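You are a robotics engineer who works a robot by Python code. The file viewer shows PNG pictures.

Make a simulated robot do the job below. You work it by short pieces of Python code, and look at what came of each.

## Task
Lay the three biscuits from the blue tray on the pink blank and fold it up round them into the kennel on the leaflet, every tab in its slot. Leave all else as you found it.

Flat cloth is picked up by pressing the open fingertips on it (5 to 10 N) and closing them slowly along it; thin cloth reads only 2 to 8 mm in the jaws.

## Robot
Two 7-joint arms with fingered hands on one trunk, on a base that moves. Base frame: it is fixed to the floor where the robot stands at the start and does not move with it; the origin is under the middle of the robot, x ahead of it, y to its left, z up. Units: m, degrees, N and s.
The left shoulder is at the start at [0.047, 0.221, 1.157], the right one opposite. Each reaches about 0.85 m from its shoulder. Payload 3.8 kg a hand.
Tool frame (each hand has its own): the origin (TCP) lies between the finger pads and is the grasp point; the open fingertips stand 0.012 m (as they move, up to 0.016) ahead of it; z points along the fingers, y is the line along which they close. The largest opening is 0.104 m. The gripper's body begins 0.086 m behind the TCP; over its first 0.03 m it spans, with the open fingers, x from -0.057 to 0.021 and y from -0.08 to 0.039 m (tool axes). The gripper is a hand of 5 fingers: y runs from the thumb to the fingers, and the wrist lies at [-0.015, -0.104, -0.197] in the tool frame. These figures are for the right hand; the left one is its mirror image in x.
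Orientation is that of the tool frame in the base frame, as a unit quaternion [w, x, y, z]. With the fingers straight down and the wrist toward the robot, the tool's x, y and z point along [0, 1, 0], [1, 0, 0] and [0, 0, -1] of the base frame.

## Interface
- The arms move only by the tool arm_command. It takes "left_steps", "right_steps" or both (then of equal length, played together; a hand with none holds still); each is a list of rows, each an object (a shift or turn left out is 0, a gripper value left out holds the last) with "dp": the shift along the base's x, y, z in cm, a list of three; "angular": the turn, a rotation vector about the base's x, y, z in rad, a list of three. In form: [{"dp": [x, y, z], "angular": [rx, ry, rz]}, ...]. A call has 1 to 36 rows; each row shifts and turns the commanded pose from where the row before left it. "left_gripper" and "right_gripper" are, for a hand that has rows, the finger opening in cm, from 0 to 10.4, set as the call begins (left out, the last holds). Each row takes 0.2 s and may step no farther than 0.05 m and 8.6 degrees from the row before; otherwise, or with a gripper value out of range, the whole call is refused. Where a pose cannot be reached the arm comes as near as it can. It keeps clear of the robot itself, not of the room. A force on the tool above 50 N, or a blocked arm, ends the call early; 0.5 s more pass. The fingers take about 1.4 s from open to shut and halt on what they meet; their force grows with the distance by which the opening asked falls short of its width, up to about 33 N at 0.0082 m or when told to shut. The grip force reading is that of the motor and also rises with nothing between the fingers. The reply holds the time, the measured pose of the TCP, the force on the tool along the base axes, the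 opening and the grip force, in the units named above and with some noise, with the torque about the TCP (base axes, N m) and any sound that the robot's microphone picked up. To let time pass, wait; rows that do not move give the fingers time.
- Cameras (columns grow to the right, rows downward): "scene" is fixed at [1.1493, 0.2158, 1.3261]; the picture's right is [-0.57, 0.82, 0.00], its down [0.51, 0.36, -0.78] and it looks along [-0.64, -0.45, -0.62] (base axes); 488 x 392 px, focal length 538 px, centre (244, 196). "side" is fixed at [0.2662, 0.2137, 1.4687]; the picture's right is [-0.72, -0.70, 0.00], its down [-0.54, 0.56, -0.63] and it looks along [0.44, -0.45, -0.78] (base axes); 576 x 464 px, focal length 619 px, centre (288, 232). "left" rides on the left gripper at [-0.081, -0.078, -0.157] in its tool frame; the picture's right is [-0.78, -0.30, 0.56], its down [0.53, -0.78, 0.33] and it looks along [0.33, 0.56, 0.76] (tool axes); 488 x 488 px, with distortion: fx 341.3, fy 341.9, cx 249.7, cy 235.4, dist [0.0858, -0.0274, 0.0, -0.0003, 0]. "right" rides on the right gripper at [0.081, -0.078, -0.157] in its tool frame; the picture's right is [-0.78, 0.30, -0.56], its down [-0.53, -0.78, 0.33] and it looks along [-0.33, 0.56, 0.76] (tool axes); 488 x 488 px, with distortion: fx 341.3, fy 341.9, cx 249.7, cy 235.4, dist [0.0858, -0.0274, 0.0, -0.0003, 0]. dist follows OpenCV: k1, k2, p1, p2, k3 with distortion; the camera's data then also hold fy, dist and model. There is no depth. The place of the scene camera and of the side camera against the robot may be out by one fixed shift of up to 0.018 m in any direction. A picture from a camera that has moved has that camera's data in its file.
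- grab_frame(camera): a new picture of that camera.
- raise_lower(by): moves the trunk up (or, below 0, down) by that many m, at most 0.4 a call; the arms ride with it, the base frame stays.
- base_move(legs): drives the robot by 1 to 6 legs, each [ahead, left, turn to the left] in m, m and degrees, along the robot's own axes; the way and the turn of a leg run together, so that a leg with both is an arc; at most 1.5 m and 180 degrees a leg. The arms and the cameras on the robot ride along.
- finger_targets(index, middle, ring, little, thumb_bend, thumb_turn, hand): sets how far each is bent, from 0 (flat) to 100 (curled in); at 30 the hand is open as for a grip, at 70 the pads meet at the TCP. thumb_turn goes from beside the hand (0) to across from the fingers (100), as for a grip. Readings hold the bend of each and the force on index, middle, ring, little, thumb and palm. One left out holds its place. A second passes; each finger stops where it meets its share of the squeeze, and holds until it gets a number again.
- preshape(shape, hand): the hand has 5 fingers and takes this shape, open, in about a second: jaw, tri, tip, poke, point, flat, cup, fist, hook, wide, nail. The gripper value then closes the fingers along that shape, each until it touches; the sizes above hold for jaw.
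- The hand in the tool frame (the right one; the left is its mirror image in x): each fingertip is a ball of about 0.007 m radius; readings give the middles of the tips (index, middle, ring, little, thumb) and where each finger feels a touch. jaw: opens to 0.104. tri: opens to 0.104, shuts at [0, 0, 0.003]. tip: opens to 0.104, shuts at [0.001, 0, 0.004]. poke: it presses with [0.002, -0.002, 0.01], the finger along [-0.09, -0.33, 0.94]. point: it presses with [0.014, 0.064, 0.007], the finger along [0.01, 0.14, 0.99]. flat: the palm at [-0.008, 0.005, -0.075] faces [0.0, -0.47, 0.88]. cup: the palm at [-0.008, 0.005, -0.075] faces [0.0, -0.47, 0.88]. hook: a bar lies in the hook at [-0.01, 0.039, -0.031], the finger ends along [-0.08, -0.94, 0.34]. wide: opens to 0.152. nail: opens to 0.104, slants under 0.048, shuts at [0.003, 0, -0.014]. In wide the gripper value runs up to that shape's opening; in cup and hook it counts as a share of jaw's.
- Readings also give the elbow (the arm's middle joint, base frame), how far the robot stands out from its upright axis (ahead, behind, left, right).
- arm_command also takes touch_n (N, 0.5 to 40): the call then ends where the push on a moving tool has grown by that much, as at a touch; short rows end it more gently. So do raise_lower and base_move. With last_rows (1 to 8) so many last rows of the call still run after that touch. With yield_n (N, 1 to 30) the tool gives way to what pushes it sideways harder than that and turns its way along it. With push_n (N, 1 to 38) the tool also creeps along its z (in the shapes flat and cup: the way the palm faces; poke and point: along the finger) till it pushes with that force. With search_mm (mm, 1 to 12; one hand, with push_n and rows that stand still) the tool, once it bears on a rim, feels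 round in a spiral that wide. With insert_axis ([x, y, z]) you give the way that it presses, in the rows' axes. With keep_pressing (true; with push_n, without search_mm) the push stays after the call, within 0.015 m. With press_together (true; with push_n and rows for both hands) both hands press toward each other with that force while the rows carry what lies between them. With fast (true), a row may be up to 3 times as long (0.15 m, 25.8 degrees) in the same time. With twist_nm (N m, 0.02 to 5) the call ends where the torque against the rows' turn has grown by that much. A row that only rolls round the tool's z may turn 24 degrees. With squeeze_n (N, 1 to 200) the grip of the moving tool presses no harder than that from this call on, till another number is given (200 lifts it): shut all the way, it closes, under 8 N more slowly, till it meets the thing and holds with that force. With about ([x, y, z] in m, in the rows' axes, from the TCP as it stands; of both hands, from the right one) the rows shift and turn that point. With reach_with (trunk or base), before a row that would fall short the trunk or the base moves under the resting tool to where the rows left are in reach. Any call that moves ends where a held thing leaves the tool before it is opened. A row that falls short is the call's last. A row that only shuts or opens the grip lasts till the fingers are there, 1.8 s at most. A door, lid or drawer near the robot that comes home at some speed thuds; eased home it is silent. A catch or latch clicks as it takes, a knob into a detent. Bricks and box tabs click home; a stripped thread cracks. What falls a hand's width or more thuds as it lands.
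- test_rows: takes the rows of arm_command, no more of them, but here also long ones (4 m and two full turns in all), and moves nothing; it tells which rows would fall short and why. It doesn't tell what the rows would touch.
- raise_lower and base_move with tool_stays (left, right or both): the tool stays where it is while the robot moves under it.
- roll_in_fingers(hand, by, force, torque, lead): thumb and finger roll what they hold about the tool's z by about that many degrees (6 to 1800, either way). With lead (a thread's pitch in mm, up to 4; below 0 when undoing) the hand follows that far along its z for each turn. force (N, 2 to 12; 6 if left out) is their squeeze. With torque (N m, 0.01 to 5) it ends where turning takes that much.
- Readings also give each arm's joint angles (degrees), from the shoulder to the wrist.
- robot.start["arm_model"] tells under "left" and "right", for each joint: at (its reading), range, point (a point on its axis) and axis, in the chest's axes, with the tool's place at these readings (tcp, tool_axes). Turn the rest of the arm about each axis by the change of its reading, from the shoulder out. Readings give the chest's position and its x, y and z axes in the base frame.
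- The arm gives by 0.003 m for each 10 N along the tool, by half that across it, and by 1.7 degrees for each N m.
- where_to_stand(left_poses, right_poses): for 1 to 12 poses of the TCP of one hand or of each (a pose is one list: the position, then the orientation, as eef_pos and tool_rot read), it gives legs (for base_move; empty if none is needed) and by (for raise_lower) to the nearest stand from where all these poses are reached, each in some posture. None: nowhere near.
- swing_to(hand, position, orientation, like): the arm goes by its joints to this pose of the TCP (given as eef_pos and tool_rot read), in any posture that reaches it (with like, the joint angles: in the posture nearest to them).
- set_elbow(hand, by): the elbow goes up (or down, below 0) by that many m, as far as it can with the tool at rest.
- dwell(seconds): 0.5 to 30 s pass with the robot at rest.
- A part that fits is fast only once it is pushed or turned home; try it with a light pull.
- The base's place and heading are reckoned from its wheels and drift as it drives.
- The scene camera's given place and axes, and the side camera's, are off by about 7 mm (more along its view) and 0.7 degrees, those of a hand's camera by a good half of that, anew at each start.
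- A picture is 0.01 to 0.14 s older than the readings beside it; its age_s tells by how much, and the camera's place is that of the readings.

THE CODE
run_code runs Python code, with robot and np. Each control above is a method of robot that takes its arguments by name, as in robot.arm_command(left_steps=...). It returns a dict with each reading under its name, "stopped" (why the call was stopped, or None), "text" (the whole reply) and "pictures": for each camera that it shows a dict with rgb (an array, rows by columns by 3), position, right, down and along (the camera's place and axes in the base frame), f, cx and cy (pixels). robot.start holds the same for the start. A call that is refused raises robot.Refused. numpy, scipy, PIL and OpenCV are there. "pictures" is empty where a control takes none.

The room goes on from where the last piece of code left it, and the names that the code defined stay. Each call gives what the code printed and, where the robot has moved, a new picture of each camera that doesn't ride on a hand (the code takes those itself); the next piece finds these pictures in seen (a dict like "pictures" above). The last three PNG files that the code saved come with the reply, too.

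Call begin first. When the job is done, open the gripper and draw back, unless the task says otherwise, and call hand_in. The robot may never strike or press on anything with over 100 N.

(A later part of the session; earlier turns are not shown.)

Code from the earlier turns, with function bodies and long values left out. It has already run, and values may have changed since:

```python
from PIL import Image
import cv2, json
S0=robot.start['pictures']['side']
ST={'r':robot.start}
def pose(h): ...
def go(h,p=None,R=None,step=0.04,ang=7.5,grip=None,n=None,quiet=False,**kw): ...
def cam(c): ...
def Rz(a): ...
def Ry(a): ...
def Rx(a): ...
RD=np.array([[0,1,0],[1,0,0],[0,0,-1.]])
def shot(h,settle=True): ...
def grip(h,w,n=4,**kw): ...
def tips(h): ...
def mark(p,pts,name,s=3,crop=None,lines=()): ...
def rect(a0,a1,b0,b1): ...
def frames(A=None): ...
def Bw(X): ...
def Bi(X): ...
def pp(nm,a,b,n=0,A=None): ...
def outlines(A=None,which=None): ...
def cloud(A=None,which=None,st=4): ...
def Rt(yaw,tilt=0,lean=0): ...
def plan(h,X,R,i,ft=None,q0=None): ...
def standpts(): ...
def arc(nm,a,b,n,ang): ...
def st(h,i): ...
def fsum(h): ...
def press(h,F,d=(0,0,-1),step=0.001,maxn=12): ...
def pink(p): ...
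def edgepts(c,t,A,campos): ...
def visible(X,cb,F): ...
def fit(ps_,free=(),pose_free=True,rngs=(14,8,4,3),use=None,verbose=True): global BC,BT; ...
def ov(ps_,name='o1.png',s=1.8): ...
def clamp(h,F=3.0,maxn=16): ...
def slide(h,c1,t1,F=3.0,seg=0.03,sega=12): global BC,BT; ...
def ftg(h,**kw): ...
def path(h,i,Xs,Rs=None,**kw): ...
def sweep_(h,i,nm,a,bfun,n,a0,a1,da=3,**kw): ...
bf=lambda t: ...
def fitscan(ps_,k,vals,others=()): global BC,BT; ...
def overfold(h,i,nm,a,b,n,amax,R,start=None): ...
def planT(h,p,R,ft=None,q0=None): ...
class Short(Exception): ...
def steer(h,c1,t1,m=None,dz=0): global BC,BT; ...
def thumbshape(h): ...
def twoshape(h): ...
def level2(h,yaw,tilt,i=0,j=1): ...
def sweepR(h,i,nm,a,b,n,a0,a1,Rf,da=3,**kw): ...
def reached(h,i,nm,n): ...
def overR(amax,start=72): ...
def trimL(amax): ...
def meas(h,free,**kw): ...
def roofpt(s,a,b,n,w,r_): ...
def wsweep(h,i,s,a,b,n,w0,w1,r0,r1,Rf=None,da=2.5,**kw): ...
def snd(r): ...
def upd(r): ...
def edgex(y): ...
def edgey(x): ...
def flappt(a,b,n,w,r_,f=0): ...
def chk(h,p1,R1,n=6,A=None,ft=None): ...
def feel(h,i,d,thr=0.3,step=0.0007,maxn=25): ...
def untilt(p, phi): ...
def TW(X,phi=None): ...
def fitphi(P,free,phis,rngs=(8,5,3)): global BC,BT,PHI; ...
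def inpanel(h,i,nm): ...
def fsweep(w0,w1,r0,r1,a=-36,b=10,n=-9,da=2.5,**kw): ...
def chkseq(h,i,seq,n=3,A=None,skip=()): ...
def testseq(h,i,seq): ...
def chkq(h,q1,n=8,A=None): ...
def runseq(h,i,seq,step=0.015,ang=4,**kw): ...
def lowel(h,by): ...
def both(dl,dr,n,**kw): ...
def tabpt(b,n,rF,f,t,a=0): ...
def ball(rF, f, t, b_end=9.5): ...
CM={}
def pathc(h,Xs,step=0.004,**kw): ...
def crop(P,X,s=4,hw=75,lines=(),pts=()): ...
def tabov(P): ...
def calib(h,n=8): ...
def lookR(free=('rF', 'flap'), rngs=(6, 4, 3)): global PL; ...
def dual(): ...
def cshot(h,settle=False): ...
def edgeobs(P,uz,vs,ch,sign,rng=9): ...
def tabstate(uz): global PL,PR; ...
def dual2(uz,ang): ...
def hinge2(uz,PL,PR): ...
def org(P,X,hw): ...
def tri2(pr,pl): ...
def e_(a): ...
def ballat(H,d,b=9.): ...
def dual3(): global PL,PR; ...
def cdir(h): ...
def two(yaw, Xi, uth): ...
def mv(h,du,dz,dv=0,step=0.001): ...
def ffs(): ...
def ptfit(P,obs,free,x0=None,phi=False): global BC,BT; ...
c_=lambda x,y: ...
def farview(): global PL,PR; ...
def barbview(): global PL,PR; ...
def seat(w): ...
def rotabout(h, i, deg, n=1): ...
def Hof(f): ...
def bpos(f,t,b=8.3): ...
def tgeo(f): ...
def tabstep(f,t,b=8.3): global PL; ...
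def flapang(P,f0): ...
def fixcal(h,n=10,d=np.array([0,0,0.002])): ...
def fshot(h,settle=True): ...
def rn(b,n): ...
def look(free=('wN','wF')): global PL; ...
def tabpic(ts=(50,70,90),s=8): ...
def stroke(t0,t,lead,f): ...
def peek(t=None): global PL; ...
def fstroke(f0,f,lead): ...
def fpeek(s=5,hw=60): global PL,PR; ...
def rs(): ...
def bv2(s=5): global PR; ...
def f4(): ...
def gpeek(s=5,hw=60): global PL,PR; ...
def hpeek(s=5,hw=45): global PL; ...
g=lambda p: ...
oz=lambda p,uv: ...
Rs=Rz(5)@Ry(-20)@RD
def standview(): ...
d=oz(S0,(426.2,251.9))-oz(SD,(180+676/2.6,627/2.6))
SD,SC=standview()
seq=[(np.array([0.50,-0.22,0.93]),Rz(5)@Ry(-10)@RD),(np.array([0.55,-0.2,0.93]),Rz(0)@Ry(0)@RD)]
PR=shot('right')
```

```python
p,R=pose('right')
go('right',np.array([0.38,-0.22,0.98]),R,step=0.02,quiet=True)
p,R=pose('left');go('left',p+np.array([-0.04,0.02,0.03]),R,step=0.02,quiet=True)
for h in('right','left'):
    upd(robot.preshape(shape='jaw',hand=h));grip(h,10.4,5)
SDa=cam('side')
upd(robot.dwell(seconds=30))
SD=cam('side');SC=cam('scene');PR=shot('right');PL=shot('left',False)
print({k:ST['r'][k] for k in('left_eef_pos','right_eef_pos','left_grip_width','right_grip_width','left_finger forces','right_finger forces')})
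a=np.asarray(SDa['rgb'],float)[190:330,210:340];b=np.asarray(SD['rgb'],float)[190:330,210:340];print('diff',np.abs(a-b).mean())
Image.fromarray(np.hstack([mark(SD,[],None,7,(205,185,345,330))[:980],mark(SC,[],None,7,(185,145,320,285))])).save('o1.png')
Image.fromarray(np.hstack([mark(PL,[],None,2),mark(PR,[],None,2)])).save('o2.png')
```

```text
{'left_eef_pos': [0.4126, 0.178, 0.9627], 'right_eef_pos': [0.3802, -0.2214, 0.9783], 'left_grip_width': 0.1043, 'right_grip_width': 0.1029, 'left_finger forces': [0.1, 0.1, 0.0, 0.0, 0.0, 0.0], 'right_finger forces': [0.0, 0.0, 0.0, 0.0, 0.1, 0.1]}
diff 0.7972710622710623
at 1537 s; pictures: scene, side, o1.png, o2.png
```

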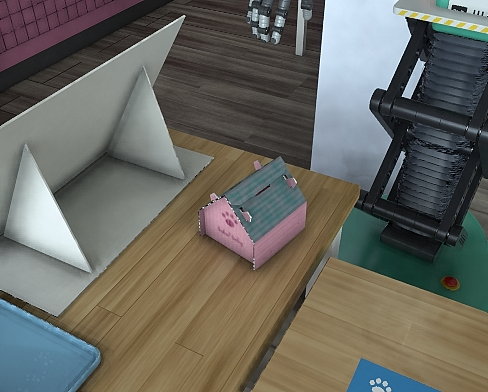

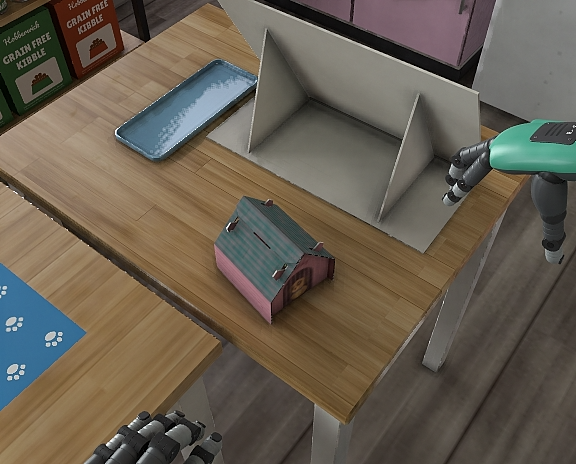

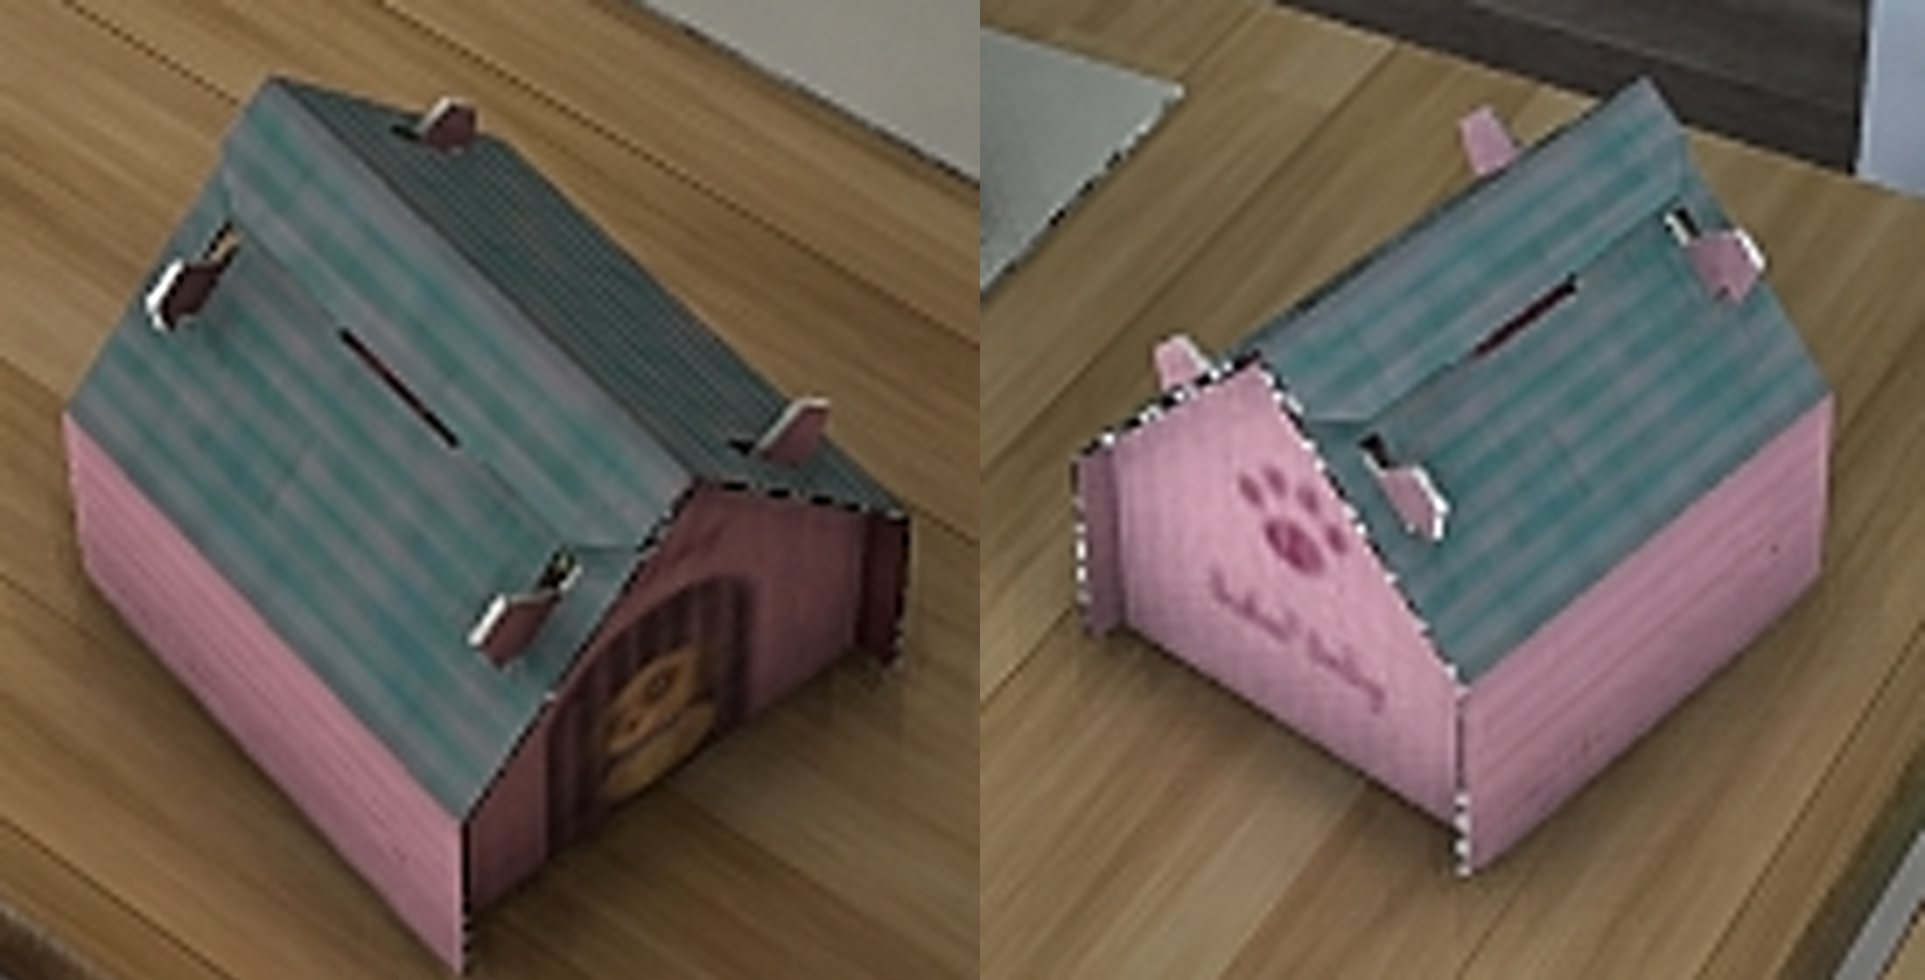

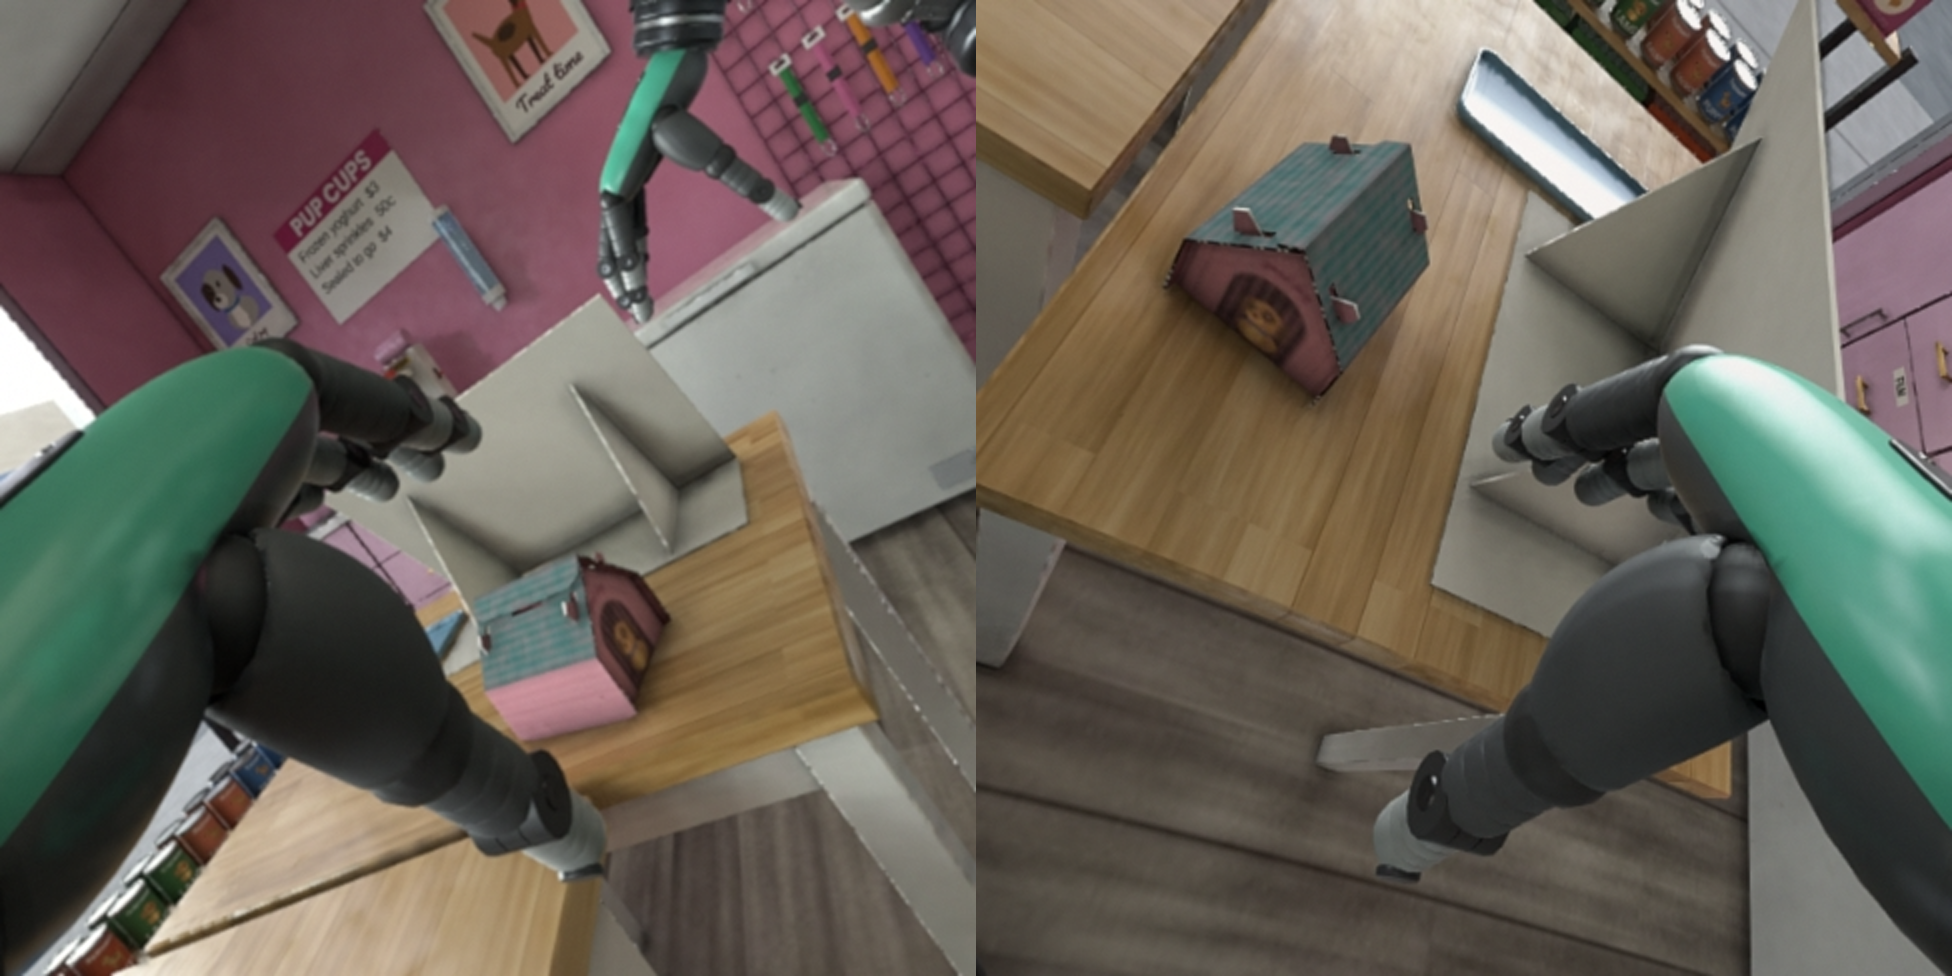

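Request:
hand_in()

```text
Handed in.
```

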